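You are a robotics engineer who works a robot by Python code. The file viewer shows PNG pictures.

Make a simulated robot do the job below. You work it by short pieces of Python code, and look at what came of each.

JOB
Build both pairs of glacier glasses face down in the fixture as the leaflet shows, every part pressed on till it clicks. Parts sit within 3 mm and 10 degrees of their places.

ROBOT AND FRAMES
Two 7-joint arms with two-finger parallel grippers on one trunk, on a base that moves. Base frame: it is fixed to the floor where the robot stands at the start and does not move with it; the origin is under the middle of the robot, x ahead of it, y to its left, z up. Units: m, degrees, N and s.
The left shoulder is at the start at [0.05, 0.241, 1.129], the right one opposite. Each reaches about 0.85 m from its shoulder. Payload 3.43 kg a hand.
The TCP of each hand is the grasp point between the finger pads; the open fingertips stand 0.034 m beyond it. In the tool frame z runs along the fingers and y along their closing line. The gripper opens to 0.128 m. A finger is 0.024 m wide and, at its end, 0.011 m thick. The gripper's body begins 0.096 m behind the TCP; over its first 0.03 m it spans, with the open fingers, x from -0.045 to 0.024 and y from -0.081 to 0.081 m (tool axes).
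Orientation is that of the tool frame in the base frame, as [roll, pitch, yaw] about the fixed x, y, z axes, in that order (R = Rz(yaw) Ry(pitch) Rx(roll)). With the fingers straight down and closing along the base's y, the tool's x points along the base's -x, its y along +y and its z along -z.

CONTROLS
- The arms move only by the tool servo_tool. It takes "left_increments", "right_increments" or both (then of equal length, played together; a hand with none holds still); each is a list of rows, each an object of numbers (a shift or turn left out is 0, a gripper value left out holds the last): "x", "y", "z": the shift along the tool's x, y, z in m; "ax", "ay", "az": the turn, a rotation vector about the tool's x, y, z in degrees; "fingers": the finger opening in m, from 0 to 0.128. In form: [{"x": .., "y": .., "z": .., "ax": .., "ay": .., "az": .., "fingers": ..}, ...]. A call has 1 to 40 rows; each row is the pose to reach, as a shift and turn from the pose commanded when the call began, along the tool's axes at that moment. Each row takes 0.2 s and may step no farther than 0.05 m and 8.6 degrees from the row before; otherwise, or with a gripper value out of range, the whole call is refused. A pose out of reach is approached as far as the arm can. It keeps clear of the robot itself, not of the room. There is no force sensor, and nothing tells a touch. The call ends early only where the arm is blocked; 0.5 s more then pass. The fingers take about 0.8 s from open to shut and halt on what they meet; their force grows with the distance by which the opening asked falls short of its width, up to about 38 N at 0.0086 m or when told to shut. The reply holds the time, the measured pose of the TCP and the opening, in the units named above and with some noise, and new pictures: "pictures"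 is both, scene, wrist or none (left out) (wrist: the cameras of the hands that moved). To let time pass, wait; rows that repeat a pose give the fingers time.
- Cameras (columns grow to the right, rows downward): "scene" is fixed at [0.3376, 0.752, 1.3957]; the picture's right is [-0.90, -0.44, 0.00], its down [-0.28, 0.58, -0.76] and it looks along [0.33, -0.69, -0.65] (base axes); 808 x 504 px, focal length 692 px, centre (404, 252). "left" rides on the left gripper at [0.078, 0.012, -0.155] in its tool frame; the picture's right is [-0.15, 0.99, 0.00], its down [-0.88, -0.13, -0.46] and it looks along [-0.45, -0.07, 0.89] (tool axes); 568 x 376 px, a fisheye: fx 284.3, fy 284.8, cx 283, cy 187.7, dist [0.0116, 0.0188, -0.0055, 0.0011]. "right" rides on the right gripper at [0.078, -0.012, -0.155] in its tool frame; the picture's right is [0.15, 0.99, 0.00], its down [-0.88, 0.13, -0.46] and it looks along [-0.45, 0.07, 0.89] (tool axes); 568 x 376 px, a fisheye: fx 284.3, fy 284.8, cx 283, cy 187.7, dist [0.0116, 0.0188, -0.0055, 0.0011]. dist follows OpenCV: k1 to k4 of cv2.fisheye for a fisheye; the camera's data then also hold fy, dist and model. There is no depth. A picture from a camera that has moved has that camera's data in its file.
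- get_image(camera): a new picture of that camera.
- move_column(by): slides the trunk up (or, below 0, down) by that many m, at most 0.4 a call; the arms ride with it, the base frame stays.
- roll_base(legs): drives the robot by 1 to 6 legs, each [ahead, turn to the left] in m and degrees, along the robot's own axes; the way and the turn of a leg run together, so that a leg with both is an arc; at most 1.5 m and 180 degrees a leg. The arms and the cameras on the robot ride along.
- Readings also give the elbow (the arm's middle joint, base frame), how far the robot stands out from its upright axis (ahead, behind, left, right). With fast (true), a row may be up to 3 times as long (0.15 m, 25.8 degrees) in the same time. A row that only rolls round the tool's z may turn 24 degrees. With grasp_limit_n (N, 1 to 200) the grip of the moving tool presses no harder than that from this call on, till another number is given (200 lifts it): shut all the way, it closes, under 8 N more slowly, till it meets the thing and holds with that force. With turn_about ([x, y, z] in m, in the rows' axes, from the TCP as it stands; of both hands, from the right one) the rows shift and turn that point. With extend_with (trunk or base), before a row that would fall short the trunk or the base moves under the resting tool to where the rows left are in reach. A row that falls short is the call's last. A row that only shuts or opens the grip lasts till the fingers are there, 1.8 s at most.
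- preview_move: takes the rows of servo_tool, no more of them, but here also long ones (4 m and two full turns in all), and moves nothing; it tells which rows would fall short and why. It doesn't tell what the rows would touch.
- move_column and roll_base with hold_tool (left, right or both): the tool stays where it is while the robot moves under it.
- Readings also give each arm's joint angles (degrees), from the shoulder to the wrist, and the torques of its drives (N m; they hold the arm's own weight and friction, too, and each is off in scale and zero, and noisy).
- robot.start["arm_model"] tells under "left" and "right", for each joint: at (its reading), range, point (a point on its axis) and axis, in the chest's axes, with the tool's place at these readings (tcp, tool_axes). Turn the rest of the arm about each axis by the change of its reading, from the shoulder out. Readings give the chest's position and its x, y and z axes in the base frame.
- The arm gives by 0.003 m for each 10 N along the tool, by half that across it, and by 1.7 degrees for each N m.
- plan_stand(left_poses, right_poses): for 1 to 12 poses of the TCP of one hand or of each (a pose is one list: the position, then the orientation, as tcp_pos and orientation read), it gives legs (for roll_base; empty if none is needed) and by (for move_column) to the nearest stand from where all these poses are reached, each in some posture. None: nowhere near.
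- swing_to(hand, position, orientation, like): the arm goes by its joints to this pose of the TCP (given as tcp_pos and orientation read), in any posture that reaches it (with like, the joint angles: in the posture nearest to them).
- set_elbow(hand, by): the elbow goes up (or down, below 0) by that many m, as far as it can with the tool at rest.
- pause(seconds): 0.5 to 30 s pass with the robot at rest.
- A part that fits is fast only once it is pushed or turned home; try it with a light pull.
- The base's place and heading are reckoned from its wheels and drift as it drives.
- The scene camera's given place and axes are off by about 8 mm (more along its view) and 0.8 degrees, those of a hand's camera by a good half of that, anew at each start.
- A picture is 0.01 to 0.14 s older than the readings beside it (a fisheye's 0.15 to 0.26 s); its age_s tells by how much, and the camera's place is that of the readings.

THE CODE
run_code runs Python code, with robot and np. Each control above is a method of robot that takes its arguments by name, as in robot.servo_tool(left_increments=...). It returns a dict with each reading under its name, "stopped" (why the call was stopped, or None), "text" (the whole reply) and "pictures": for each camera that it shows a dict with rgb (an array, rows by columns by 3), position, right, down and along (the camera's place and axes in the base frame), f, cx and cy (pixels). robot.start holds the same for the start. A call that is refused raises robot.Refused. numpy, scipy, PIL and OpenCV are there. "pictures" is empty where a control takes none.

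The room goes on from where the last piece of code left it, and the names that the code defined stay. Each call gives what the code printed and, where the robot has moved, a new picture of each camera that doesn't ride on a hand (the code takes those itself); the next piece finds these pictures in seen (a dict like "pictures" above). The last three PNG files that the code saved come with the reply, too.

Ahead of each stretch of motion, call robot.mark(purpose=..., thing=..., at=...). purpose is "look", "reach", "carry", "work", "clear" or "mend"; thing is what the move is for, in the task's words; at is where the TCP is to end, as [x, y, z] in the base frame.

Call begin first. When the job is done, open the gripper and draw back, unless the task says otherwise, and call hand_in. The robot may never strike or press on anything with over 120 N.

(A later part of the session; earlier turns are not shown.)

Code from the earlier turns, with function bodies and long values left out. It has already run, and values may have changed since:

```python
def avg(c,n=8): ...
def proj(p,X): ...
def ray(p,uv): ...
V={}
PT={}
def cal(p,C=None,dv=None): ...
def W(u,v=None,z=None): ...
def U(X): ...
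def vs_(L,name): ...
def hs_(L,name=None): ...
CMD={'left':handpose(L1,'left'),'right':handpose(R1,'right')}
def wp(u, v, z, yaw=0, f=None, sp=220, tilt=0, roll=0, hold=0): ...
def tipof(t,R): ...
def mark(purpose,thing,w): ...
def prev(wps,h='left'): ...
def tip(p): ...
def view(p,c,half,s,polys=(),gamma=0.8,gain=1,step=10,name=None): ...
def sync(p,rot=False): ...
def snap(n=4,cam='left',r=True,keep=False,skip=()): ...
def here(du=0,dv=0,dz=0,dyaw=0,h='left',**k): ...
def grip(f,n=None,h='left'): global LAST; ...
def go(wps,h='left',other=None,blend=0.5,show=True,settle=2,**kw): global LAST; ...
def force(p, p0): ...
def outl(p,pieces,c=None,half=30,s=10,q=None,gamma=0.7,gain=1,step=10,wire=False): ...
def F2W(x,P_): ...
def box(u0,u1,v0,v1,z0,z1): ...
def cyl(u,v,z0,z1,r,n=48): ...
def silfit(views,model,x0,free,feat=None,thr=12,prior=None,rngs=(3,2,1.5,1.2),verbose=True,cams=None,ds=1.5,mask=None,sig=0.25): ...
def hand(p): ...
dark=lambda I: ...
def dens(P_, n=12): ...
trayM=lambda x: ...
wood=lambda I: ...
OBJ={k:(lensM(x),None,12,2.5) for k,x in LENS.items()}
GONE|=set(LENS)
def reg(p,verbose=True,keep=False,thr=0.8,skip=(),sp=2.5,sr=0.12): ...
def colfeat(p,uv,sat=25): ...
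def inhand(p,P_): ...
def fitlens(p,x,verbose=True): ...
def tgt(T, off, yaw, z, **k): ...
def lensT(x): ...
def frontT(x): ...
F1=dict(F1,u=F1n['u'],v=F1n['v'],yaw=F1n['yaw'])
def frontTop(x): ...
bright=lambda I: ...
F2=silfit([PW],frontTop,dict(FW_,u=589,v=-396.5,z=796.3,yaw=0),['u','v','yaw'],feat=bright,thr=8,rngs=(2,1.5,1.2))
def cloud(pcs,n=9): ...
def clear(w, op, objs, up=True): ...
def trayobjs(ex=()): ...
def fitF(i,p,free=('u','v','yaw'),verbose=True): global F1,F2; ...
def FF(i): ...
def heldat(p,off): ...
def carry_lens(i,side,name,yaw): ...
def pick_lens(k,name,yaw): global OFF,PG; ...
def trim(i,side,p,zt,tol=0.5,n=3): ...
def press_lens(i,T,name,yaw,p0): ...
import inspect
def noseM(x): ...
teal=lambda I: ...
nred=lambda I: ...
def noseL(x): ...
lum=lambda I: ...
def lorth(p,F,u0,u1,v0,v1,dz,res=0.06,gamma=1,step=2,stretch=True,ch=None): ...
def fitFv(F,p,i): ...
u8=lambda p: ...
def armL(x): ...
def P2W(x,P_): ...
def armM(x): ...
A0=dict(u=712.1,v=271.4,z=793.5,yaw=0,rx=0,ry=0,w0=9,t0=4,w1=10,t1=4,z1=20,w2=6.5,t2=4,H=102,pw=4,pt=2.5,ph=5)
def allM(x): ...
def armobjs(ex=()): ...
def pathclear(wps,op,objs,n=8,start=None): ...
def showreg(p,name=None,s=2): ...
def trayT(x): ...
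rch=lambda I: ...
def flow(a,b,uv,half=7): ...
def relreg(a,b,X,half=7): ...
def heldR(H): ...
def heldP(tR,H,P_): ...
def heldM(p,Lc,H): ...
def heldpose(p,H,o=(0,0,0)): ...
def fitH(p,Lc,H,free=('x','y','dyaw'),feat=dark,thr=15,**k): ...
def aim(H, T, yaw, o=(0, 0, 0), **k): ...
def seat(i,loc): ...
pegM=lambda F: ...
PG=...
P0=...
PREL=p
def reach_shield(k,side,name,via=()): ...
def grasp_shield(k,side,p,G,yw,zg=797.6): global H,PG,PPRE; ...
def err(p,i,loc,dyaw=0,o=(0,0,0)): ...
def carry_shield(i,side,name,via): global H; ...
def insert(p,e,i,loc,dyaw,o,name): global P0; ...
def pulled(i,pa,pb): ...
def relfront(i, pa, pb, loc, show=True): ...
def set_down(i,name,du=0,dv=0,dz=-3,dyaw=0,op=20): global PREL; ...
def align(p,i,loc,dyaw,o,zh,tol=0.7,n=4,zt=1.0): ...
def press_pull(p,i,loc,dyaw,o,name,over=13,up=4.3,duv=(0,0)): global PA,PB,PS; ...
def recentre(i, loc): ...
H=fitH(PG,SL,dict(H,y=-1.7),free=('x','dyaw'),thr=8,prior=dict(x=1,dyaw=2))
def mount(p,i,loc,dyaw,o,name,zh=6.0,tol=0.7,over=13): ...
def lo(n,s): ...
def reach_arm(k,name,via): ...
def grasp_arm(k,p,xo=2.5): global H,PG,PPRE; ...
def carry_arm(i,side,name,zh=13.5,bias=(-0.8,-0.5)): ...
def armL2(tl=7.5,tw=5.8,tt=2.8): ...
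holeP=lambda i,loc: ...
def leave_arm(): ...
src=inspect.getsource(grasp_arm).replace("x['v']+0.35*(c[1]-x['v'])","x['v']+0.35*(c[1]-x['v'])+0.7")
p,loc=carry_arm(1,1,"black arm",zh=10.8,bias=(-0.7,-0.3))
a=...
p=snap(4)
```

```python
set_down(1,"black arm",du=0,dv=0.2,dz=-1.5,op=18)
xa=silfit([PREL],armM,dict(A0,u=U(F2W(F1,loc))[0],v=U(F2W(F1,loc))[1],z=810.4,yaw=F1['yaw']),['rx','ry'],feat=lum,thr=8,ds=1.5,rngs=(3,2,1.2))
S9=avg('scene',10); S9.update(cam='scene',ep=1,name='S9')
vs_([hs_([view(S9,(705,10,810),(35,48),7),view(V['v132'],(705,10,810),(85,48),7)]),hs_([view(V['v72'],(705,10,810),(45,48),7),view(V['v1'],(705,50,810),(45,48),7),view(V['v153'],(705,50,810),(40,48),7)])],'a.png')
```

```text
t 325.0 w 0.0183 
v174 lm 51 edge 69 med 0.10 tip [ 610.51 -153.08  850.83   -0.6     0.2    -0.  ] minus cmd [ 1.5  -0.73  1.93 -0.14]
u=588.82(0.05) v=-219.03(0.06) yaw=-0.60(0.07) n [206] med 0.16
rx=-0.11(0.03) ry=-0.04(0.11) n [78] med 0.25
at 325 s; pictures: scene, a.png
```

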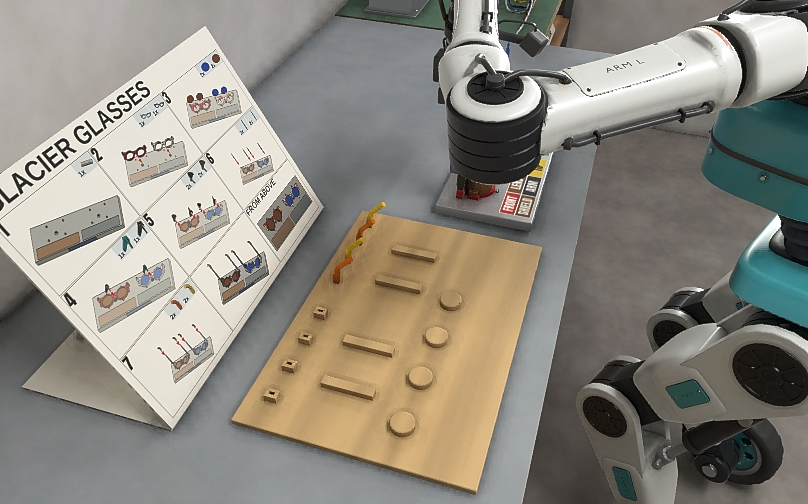

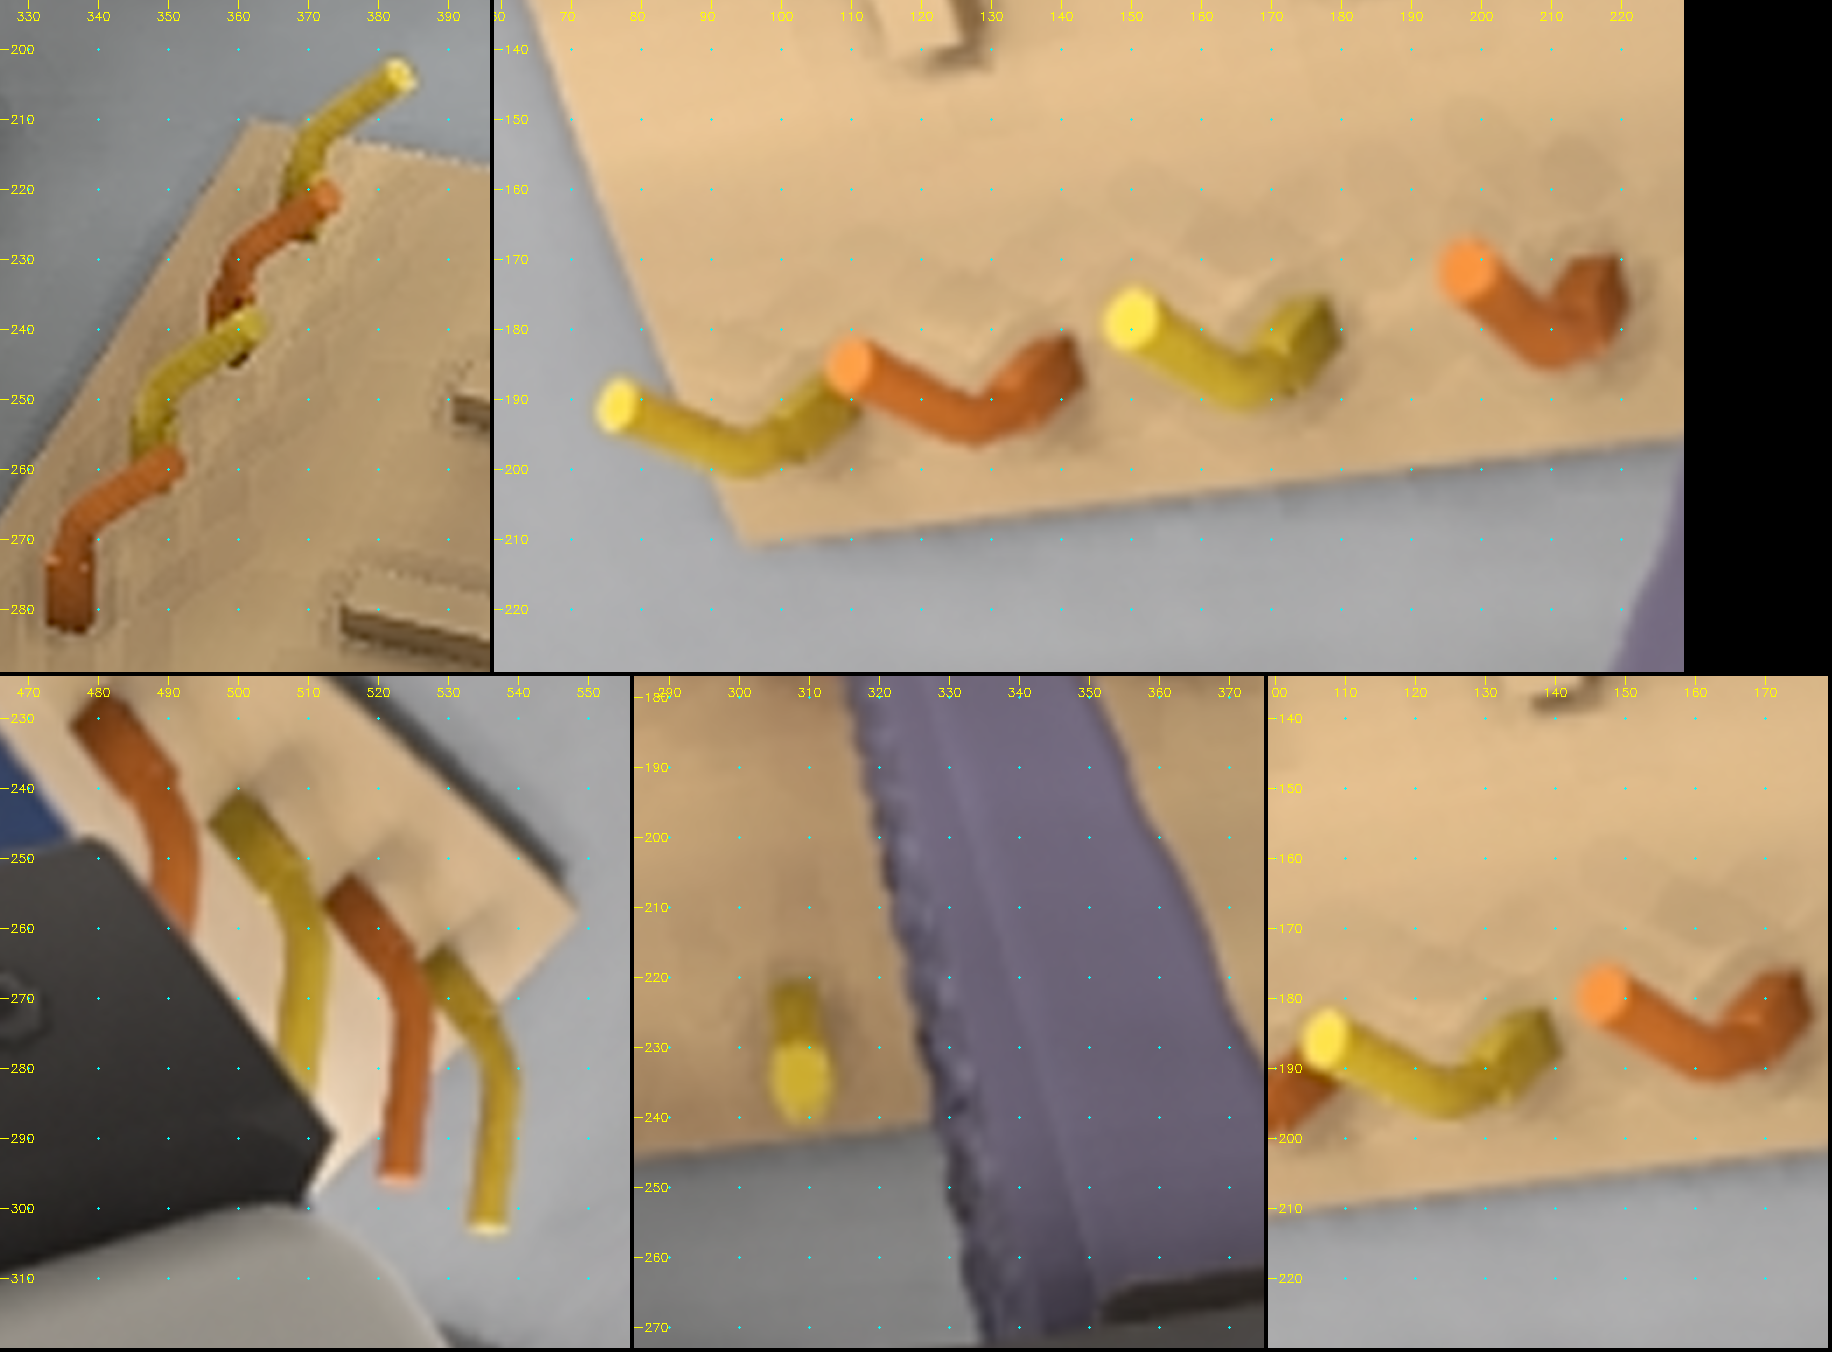

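```python
def tube(p0,p1,r,ry=None,n=16):
    p0,p1=np.array(p0,float),np.array(p1,float); d=(p1-p0)/np.linalg.norm(p1-p0); e1=np.array([0,1.,0]); e2=np.cross(e1,d); a=np.linspace(0,2*np.pi,n,endpoint=False)
    ring=np.outer(np.cos(a),e1)*(ry or r)+np.outer(np.sin(a),e2)*r; return np.vstack([p0+ring,p1+ring])
def tipL(x):
    P1=[x['x1'],0,x['z1']]; t1=tube([0,0,x['h']-0.5],P1,x['r'],x['rw']); t2=tube(P1,[x['x2'],0,x['z2']],x['r'],x['rw'])
    return [box(-x['a'],x['a'],-x['b'],x['b'],0,x['h']),np.vstack([t1,t2[:16]]),t2]
def tipM(x): return [P2W(x,P_) for P_ in tipL(x)]
T0=dict(z=785.5,yaw=0,a=3.7,b=3.0,h=13,r=3.2,rw=3.2,x1=-2,z1=23,x2=-17.5,z2=45.5)
TP={'tip%d'%(i+1):dict(T0,u=714,v=72.6-42*i) for i in range(4)}
def tipsM(x):
    L=[]
    for k in TP: L+=tipM(dict(x,u=x['u'+k],v=x['v'+k],yaw=x['yaw'+k]))
    return L
nblue=lambda I:-I[...,2]
x0=dict(T0,**{'u'+k:TP[k]['u'] for k in TP},**{'v'+k:TP[k]['v'] for k in TP},**{'yaw'+k:0 for k in TP})
vt=[V[n] for n in('v132','v134','v153','v143','v163','v72','v71','v1','v5')]+[S9]
fr=[a+k for k in TP for a in('u','v')]
x=silfit(vt,tipsM,x0,fr+['x2','z2','x1','z1'],feat=nblue,thr=15,rngs=(4,3,2),ds=1.5)
x=silfit(vt,tipsM,x,fr+['yaw'+k for k in TP]+['x2','z2','x1','z1','a','b','h','r','rw'],feat=nblue,thr=15,rngs=(2,1.5,1.2),ds=1.5); XT=x
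M=tipsM(x)
vs_([hs_([outl(S9,M,half=(35,48),s=7),outl(V['v132'],M,half=(85,48),s=7)]),hs_([outl(V['v72'],M,half=(45,48),s=7),outl(V['v1'],M,c=(290,230),half=(45,48),s=7),outl(V['v153'],M,c=(140,186),half=(40,48),s=7)])],'a.png')
```

```text
utip1=717.29(0.05) vtip1=72.18(0.06) utip2=717.33(0.05) vtip2=30.33(0.07) utip3=717.41(0.06) vtip3=-11.75(0.08) utip4=717.51(0.06) vtip4=-53.91(0.13) x2=-21.18(0.08) z2=44.54(0.10) x1=-3.01(0.10) z1=26.07(0.13) n [237, 242, 228, 199, 182, 220, 221, 43, 48, 161] med 0.27
utip1=717.18(0.05) vtip1=72.33(0.08) utip2=717.22(0.05) vtip2=30.25(0.09) utip3=717.19(0.05) vtip3=-11.73(0.09) utip4=717.28(0.06) vtip4=-54.06(0.18) yawtip1=0.49(0.44) yawtip2=-1.12(0.57) yawtip3=1.09(0.60) yawtip4=-0.89(0.93) x2=-20.94(0.09) z2=44.53(0.16) x1=-3.46(0.10) z1=26.72(0.14) a=3.80(0.04) b=3.07(0.06) h=16.28(0.17) r=3.38(0.03) rw=3.40(0.09) n [235, 237, 223, 197, 182, 218, 222, 45, 47, 160] med 0.20
at 325 s; pictures: a.png
```

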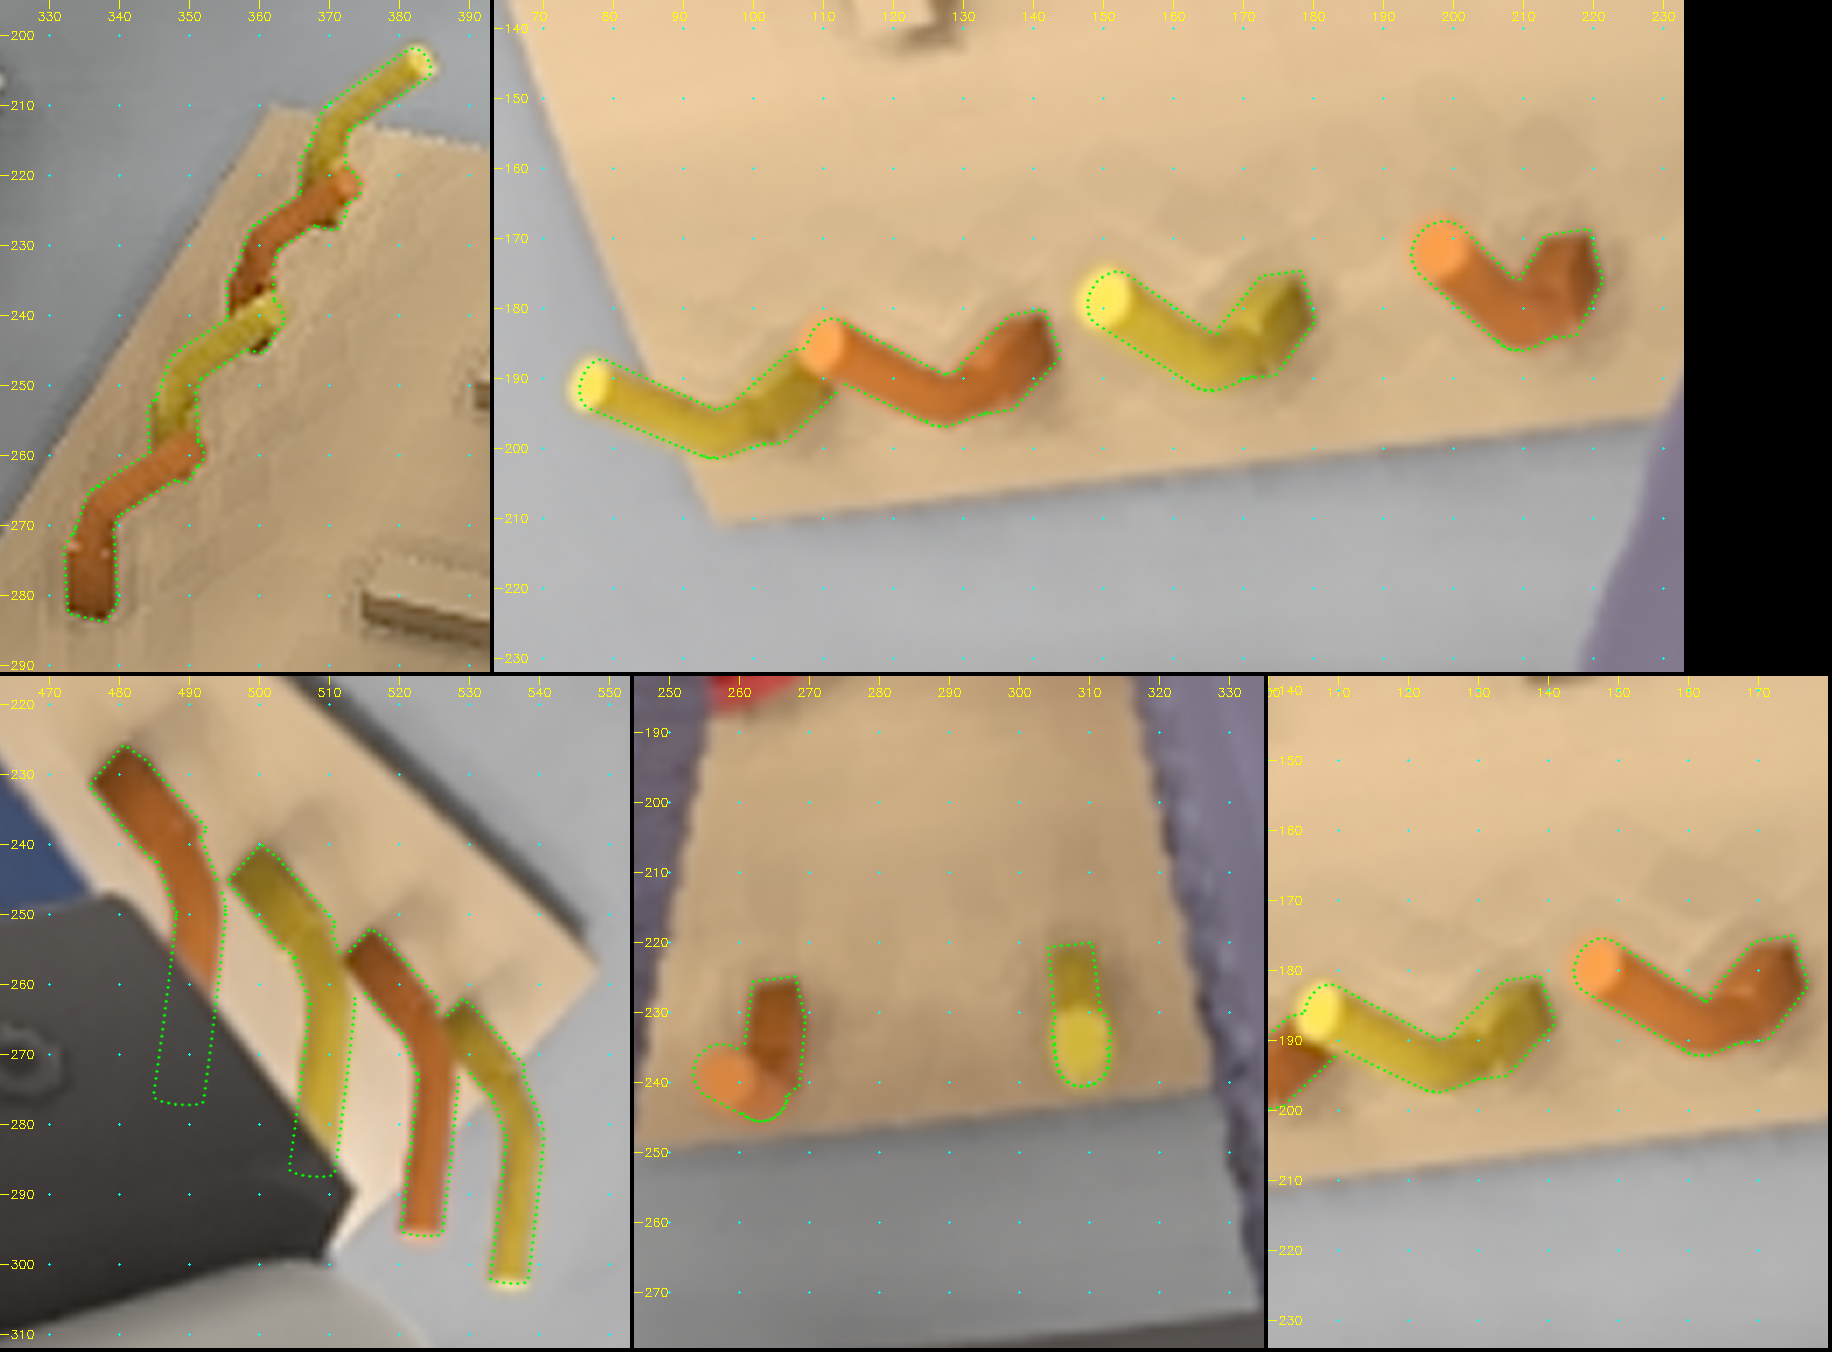

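```python
T0.update({k:XT[k] for k in('x1','z1','x2','z2','h')},a=3.7,b=3.0,r=3.3,rw=3.3)
TP={'tip%d'%(i+1):dict(T0,u=717.22,v=72.3-42.03*i) for i in range(4)}
TL=tipL(T0)
for k in TP: OBJ[k]=(tipM(TP[k]),nblue,15,2.0); GONE.add(k)
x=TP['tip3']; path=[wp(648,-153,858,0,sp=90),wp(680,-85,858,-90),wp(x['u']-3,x['v'],845,-179),wp(x['u']-3,x['v'],791,-180)]
prev(path+[wp(714,72,791,-180),wp(714,72,850,-180),wp(650,-150,945,-180),wp(605,-463,945,-180),wp(605,-463,898,-180),wp(605,-152,945,-180),wp(605,-152,898,-180)])
def armAt(i,side,**k):
    F=FF(i); a=U(F2W(dict(F,z=796.3),[19,66*side,14.1])); return dict(A0,u=a[0],v=a[1],z=810.4,yaw=F['yaw'],**k)
fixobjs=lambda:{'A%d%+d'%(i,s):armM(armAt(i,s)) for i in(1,2) for s in(-1,1)}
print(pathclear([here()]+path,18,{**fixobjs(),**trayobjs()},n=25))
S=cal(S9); 
for uv in [(207,27),(0,130)]: pass
b=PT['leaf_br']; d=ray(S,np.array([207.,27])); s=(-80-U(S['position'])[1])/(U(S['position']+d)-U(S['position']))[1]; print('leaflet top right',U(S['position']+d*s).round(0))
```

```text
every row is in reach
{'A1+1': 6.9, 'tip3': 5.7, 'tip2': 11.4, 'tip4': 11.4}
leaflet top right [ 949.  -80. 1039.]
at 325 s; pictures: scene
```

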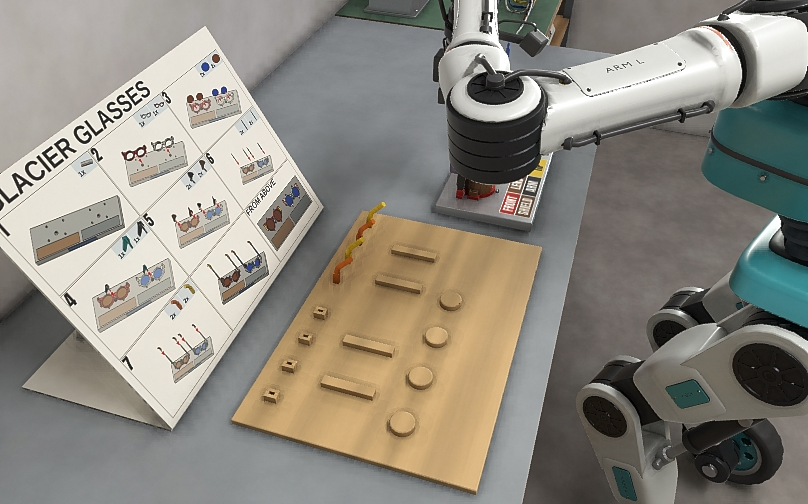

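```python
def reach_tip(k,name,via):
    x=TP[k]; mark("reach",name,wp(x['u']-3,x['v'],791,-180))
    go(list(via)+[wp(x['u']-3,x['v'],846,-180),wp(x['u']-3,x['v'],803,-180,sp=70)],settle=2)
    p=snap(4); xs=silfit([p],tipM,x,['u','v','yaw'],feat=nblue,thr=15,rngs=(2,1.5,1.2),ds=1); print(inhand(p,W(x['u'],x['v'],x['z'])).round(2)); return p
p=reach_tip('tip3',"orange tip",[wp(650,-153,858,-0.5,sp=90),wp(682,-85,858,-90)])
hs_([showreg(p),outl(p,tipM(TP['tip3']),half=(30,45),s=8)],'a.png');
```

```text
t 331.9 rows 34 cmd [ 714.2  -11.8  803.  -180. ] read [ 711.3  -10.6  803.  -179.9] w 0.0183 q [65, 76, -70, 94, 84, -85, -137] chest 1.1316
v175 lm 9 edge 349 med 0.19 tip [ 712.44  -11.51  801.   -179.92    0.2    -0.33] minus cmd [-1.78  0.25 -2.    0.08]
u=717.13(0.13) v=-11.81(0.06) yaw=-0.09(0.32) n [146] med 0.22
[ 4.84  0.17 15.48]
tray 112 mean -0.00 med|.| 0.12; tip1 69 mean 0.21 med|.| 0.27; tip2 33 mean 0.24 med|.| 0.22; tip3 75 mean 0.19 med|.| 0.27; tip4 60 mean 0.10 med|.| 0.20;
at 332 s; pictures: scene, a.png
```

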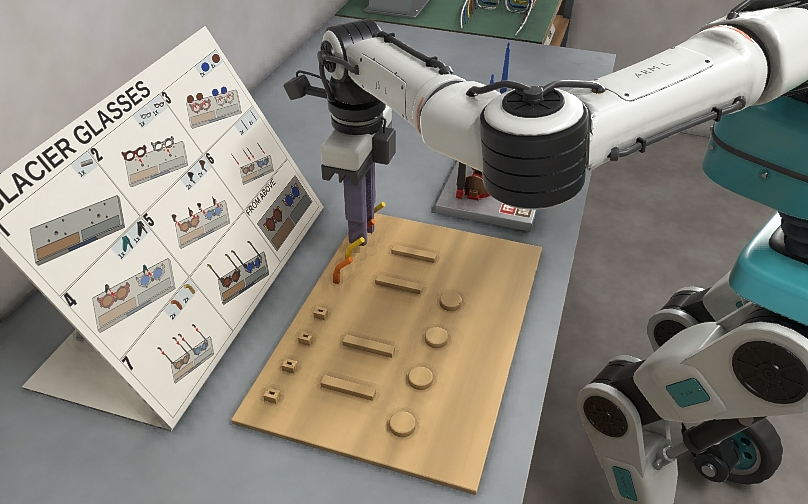

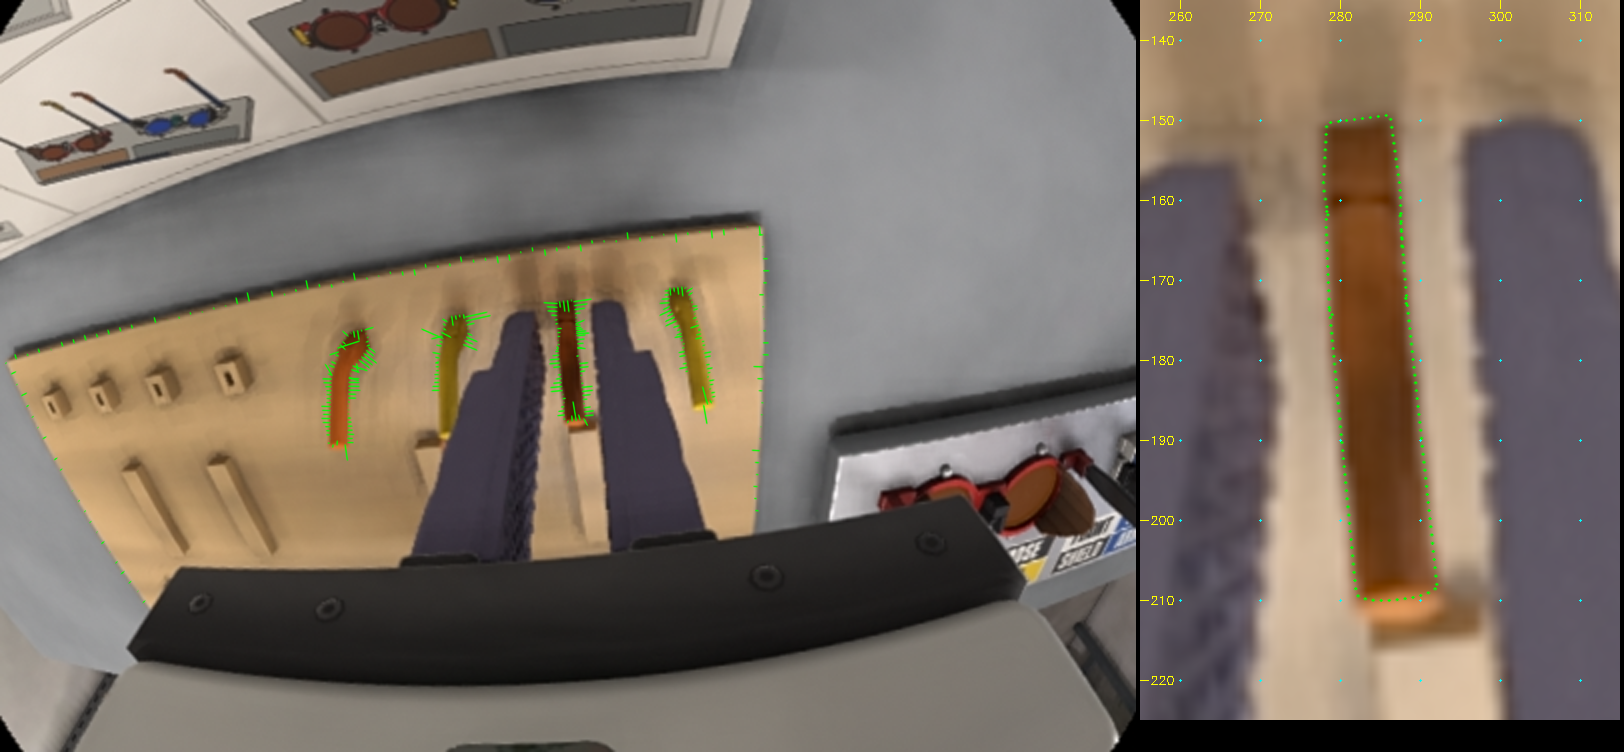

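```python
def grasp_tip(k,p,xo=3.5,zg=791.6):
    global PG,H,PPRE
    x=TP[k]; c=tip(p); sync(p)
    go([wp(x['u']-xo+0.3*(c[0]-x['u']+xo),x['v']+0.4*(c[1]-x['v']),zg,-180,sp=22,f=13)],blend=0.2,settle=2,show=False)
    PPRE=p=snap(4); o=inhand(p,W(x['u'],x['v'],x['z'])); print(o.round(2))
    if abs(o[1])>0.9:
        go([here(dv=-0.55*o[1],sp=8)],blend=0.1,settle=2,show=False); PPRE=p=snap(4); o=inhand(p,W(x['u'],x['v'],x['z'])); print(o.round(2))
    assert abs(o[1])<1.3 and abs(o[0]-xo)<3.5 and o[2]>2
    r=grip(0,30); OBJ.pop(k); PG=snap(4)
    o=inhand(PG,W(x['u'],x['v'],x['z'])); print('in hand',o.round(2))
    H=dict(x=o[0],y=0.0,z=o[2],dyaw=180.0,rx=0.0,ry=0.0); print(heldpose(PG,H).round(2))
    hs_([outl(p,tipM(x),c=(285,185),half=(25,50),s=9,gamma=0.6),outl(PG,heldM(PG,TL,H),c=(285,185),half=(25,50),s=9,gamma=0.6),view(PG,(285,185),(25,50),9,gamma=0.6)],'a.png')
grasp_tip('tip3',p)
```

```text
v176 lm 9 edge 340 med 0.19 tip [ 714.45  -11.12  792.14 -179.89    0.2    -0.33] minus cmd [1.11 0.54 0.54 0.11]
[2.79 0.61 6.64]
t 334.4 w 0.0062 
v177 lm 9 edge 314 med 0.20 tip [ 714.62  -11.37  791.85 -179.95    0.25   -0.18] minus cmd [1.29 0.29 0.25 0.05]
in hand [2.62 0.37 6.34]
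[717.22 -11.39 785.5    0.05  -0.18   0.25]
at 334 s; pictures: scene, a.png
```

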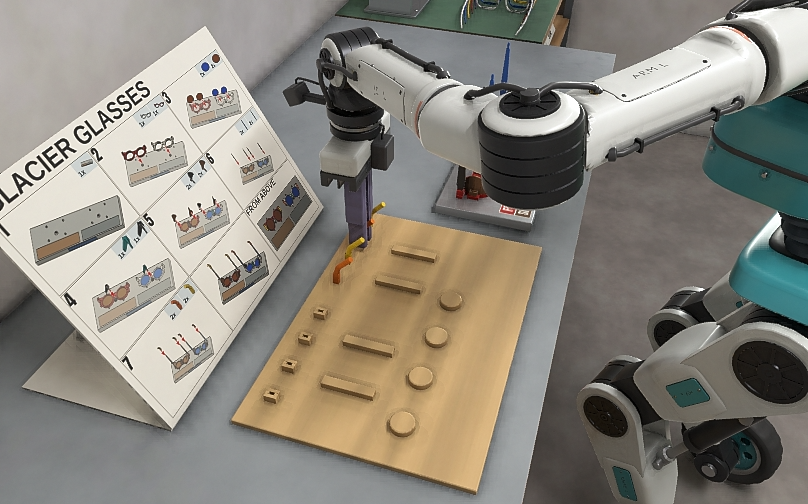

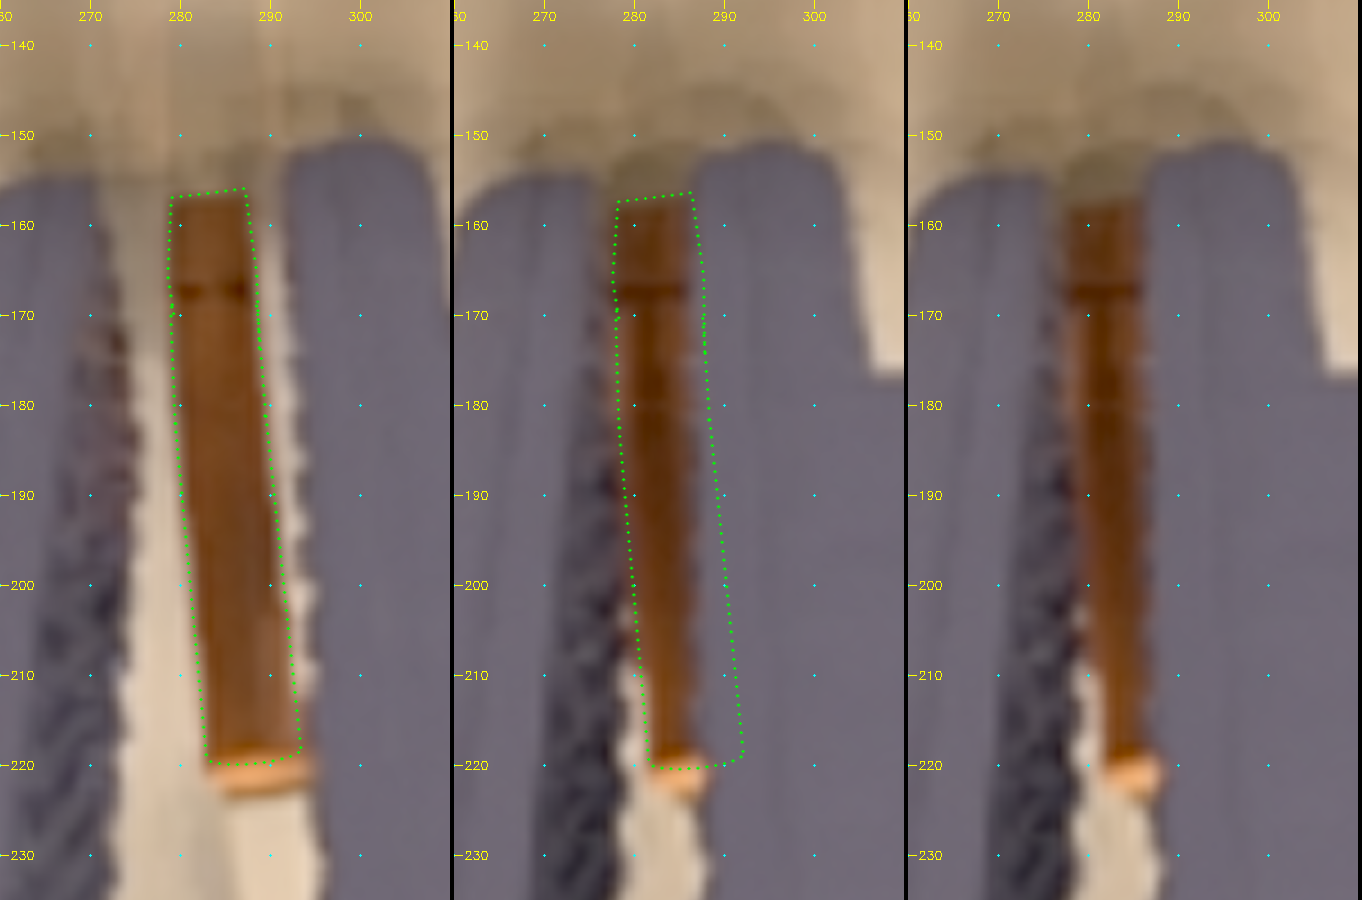

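```python
H.update(x=2.65,z=6.45,ry=-0.22)
ZS=14.1+A0['H']
def carry_tip(i,side,name,zh=16,bias=(-0.6,-0.6)):
    loc=[19.0,66.0*side,ZS]; T,ty=seat(i,loc); sync(PG); c=tipof(*CMD['left']); b=np.r_[bias,0]
    mark("carry",name,aim(H,T,ty))
    via=[here(dz=30,sp=55),wp(c[0]-8,c[1]-6,868,-180,sp=160)]+([wp(660,-130,942,-180)] if T[1]<-200 else [wp(668,-105,935,-180)])
    go(via+[aim(H,T+b+[0,0,34],ty,sp=200 if T[1]<-200 else 140),aim(H,T+b+[0,0,zh],ty,sp=45)],settle=2)
    p=snap(5); fitF(i,p); print(err(p,i,loc).round(2)); return p,loc
p,loc=carry_tip(2,-1,"orange tip")
hs_([showreg(p),outl(p,armM(armAt(2,-1)),c=(283,145),half=(22,45),s=10,gamma=0.7),outl(p,heldM(p,TL,H),c=(283,145),half=(22,45),s=10,gamma=0.7)],'a.png')
```

```text
t 339.1 rows 23 cmd [ 605.4 -463.3  927.7 -179.7] read [ 601.7 -462.2  928.  -179.8] w 0.0062 q [93, 7, -81, 66, 89, -100, -95] chest 1.1282
v178 lm 37 edge 71 med 0.13 tip [ 604.96 -463.3   927.68 -179.92    0.26   -0.14] minus cmd [-0.43 -0.02 -0.04 -0.24]
u=588.94(0.09) v=-397.04(0.18) yaw=0.02(0.16) n [97] med 0.25
[-0.38 -0.28 15.95  0.06 -0.14  0.48]
tray 45 mean -0.04 med|.| 0.14; tip4 26 mean 0.11 med|.| 0.21;
at 339 s; pictures: scene
```

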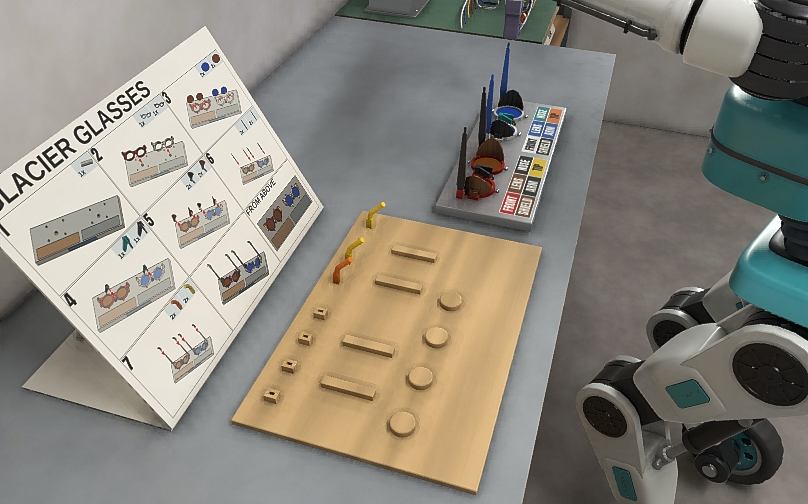

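```python
H['ry']=0.24
hs_([showreg(p),outl(p,armM(armAt(2,-1)),c=(283,145),half=(22,38),s=10,gamma=0.7),outl(p,heldM(p,TL,H),c=(283,145),half=(22,38),s=10,gamma=0.7)],'b.png')
S9=avg('scene',8); S9.update(cam='scene',ep=1,name='S9')
hs_([outl(S9,armM(armAt(2,-1))+heldM(p,TL,H),c=(508,40),half=(25,40),s=10),view(S9,(508,40),(25,40),10)],'c.png');
```

```text
tray 45 mean -0.04 med|.| 0.14; tip4 26 mean 0.11 med|.| 0.21;
at 339 s; pictures: c.png
```

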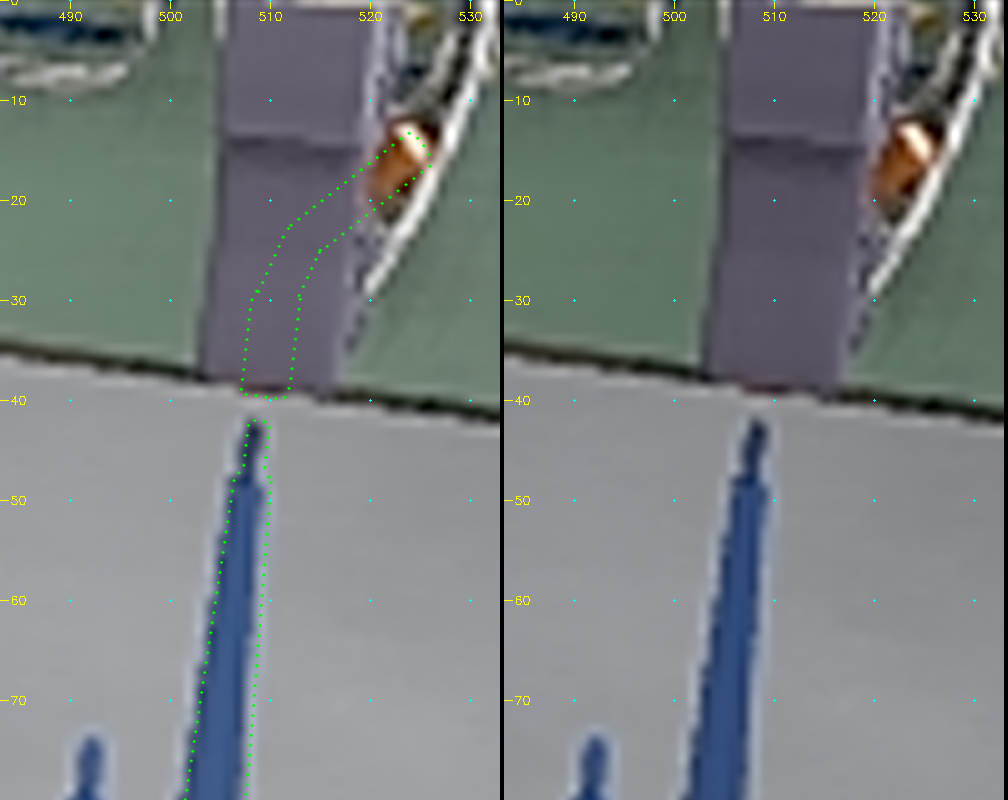

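```python
showreg(p,'a.png')
hs_([outl(p,armM(armAt(2,-1)),c=(283,140),half=(20,36),s=13,gamma=0.7),outl(p,heldM(p,TL,H),c=(283,140),half=(20,36),s=13,gamma=0.7),view(p,(283,140),(20,36),13,gamma=0.7)],'b.png');
```

```text
tray 45 mean -0.04 med|.| 0.14; tip4 26 mean 0.11 med|.| 0.21;
at 339 s; pictures: a.png, b.png
```

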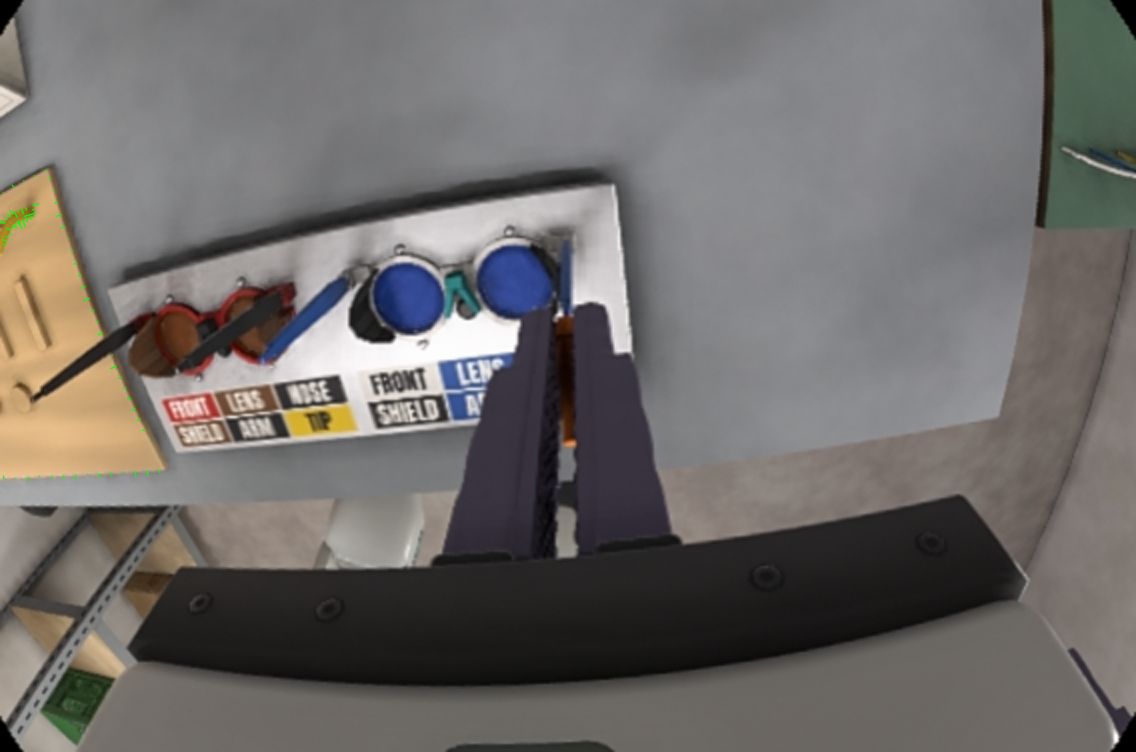

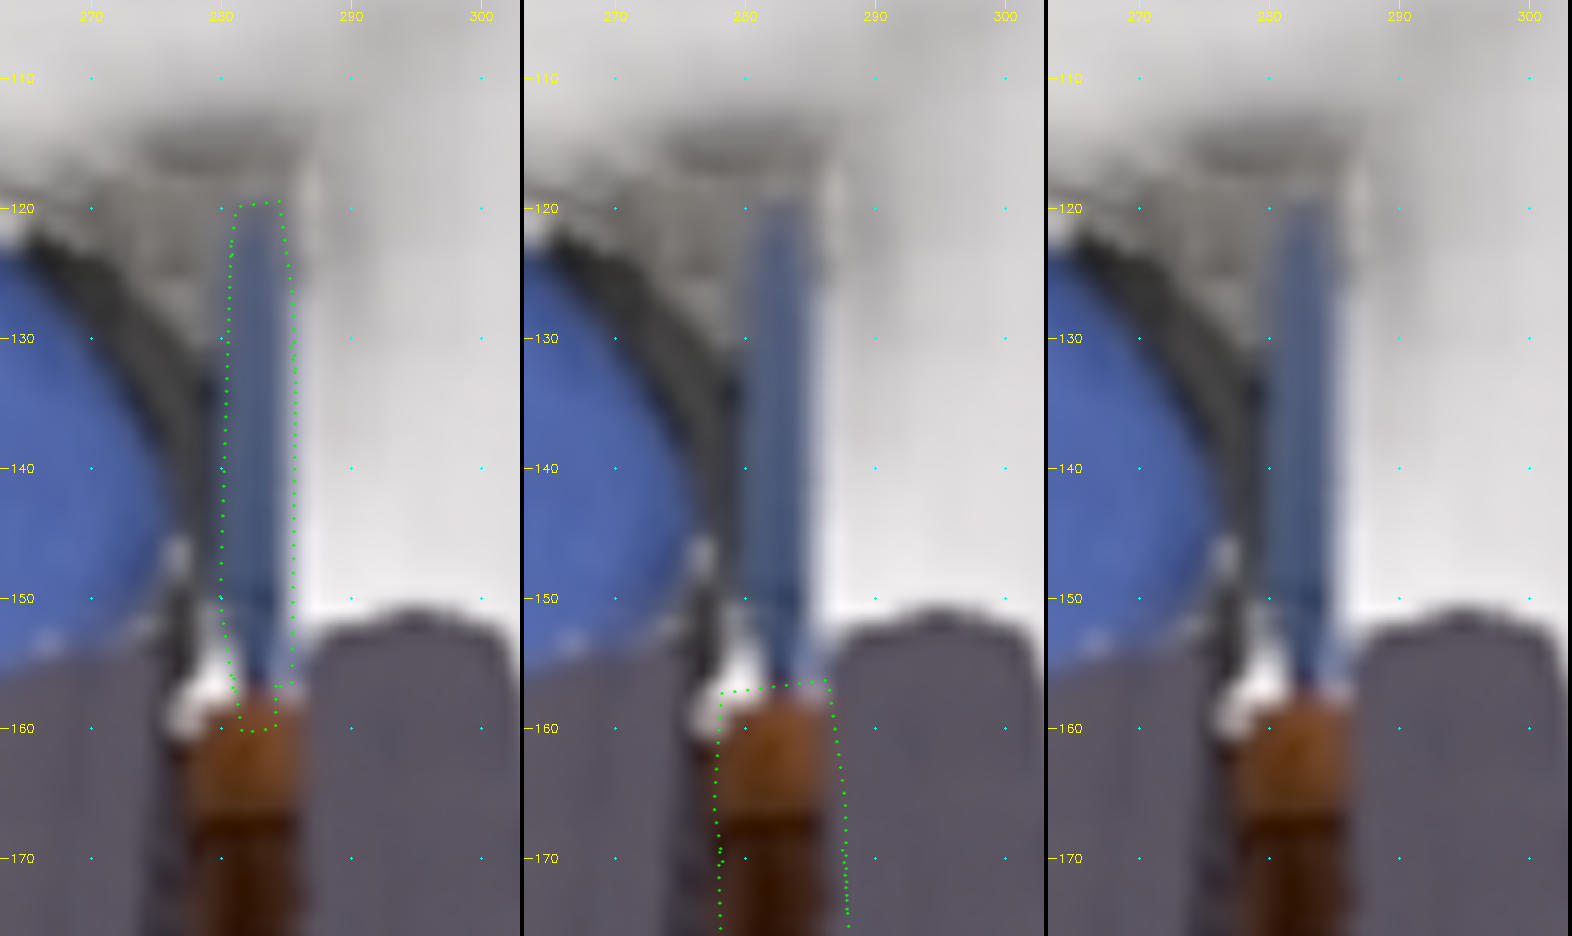

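```python
def armsOf(F):
    L=[]
    for s in(-1,1):
        a=U(F2W(dict(F,z=796.3),[19,66*s,14.1])); L+=armM(dict(A0,u=a[0],v=a[1],z=810.4,yaw=F['yaw']))
    return L
def holesOf(F): return [F2W(dict(F,z=796.3),cyl(0,33*s,6.3,6.3,F.get('Ri',23.3))) for s in(-1,1)]
Fold=dict(F2,u=589.28,v=-396.77,yaw=0.32,Ri=23.3)
for nm,F in(('old',Fold),('new',F2)): print(nm,U(F2W(F,[19,-66,0])).round(2))
xa=silfit([p],armsOf,Fold,['u','v','yaw'],feat=None,thr=15,rngs=(2,1.5,1.2),ds=1); print('arms',U(F2W(xa,[19,-66,0])).round(2))
xh=silfit([p],holesOf,Fold,['u','v','yaw','Ri'],feat=nred,thr=25,rngs=(2,1.5,1.2),ds=1); print('holes',U(F2W(xh,[19,-66,0])).round(2))
xh2=silfit([V['v152']],holesOf,Fold,['u','v','yaw','Ri'],feat=nred,thr=25,rngs=(2,1.5,1.2),ds=1)
xr=silfit([p],armsOf,F1,['u','v','yaw'],feat=dark,thr=15,rngs=(2,1.5,1.2),ds=1); print({k:round(F1[k],2) for k in('u','v','yaw')})
q=cal(p); g=p['rgb']@np.array([.299,.587,.114])
print('column profile',[(y,int(g[y,282:284].mean())) for y in range(146,171)])
for nm,F in(('old',Fold),('new',F2)): print(nm,'shoulder edge',proj(q,F2W(dict(F,z=796.3),[19+2.94,-66,ZS])).round(2),'peg top',proj(q,F2W(dict(F,z=796.3),[19+1.7,-66,ZS+10])).round(2))
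print('socket foot',proj(q,heldP(hand(p),H,[3.7,0,0])).round(2),'top',proj(q,heldP(hand(p),H,[3.7,0,T0['h']])).round(2))
print('row',[(x_,int(g[154:157,x_].mean())) for x_ in range(277,289)])
vs_([outl(p,armsOf(xa)+armsOf(xr),c=(160,160),half=(150,50),s=6),outl(p,holesOf(xh),c=(160,160),half=(150,50),s=6)],'a.png')
```

```text
old [ 608.65 -462.66  796.3 ]
new [ 607.96 -463.04  796.3 ]
u=589.06(0.20) v=-396.80(0.11) yaw=0.19(0.15) n [179] med 0.13
arms [ 608.27 -462.74  796.3 ]
u=589.34(0.09) v=-397.31(0.09) yaw=0.20(0.14) Ri=22.70(0.07) n [172] med 0.26
holes [ 608.57 -463.25  796.3 ]
u=589.13(0.05) v=-396.80(0.06) yaw=0.23(0.08) Ri=22.80(0.04) n [237] med 0.21
u=589.46(0.13) v=-219.90(0.37) yaw=-0.09(0.07) n [182] med 0.19
{'u': 588.82, 'v': -219.03, 'yaw': -0.6}
column profile [(146, 53), (147, 53), (148, 52), (149, 45), (150, 41), (151, 48), (152, 49), (153, 48), (154, 50), (155, 49), (156, 45), (157, 55), (158, 54), (159, 52), (160, 49), (161, 42), (162, 40), (163, 40), (164, 37), (165, 33), (166, 30), (167, 17), (168, 13), (169, 17), (170, 17)]
old shoulder edge [281.55 149.18] peg top [281.63 155.2 ]
new shoulder edge [282.16 149.95] peg top [282.27 155.99]
socket foot [282.26 156.78] top [281.98 165.46]
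row [(277, 31), (278, 79), (279, 161), (280, 172), (281, 121), (282, 53), (283, 43), (284, 78), (285, 95), (286, 89), (287, 70), (288, 55)]
at 339 s; pictures: a.png
```

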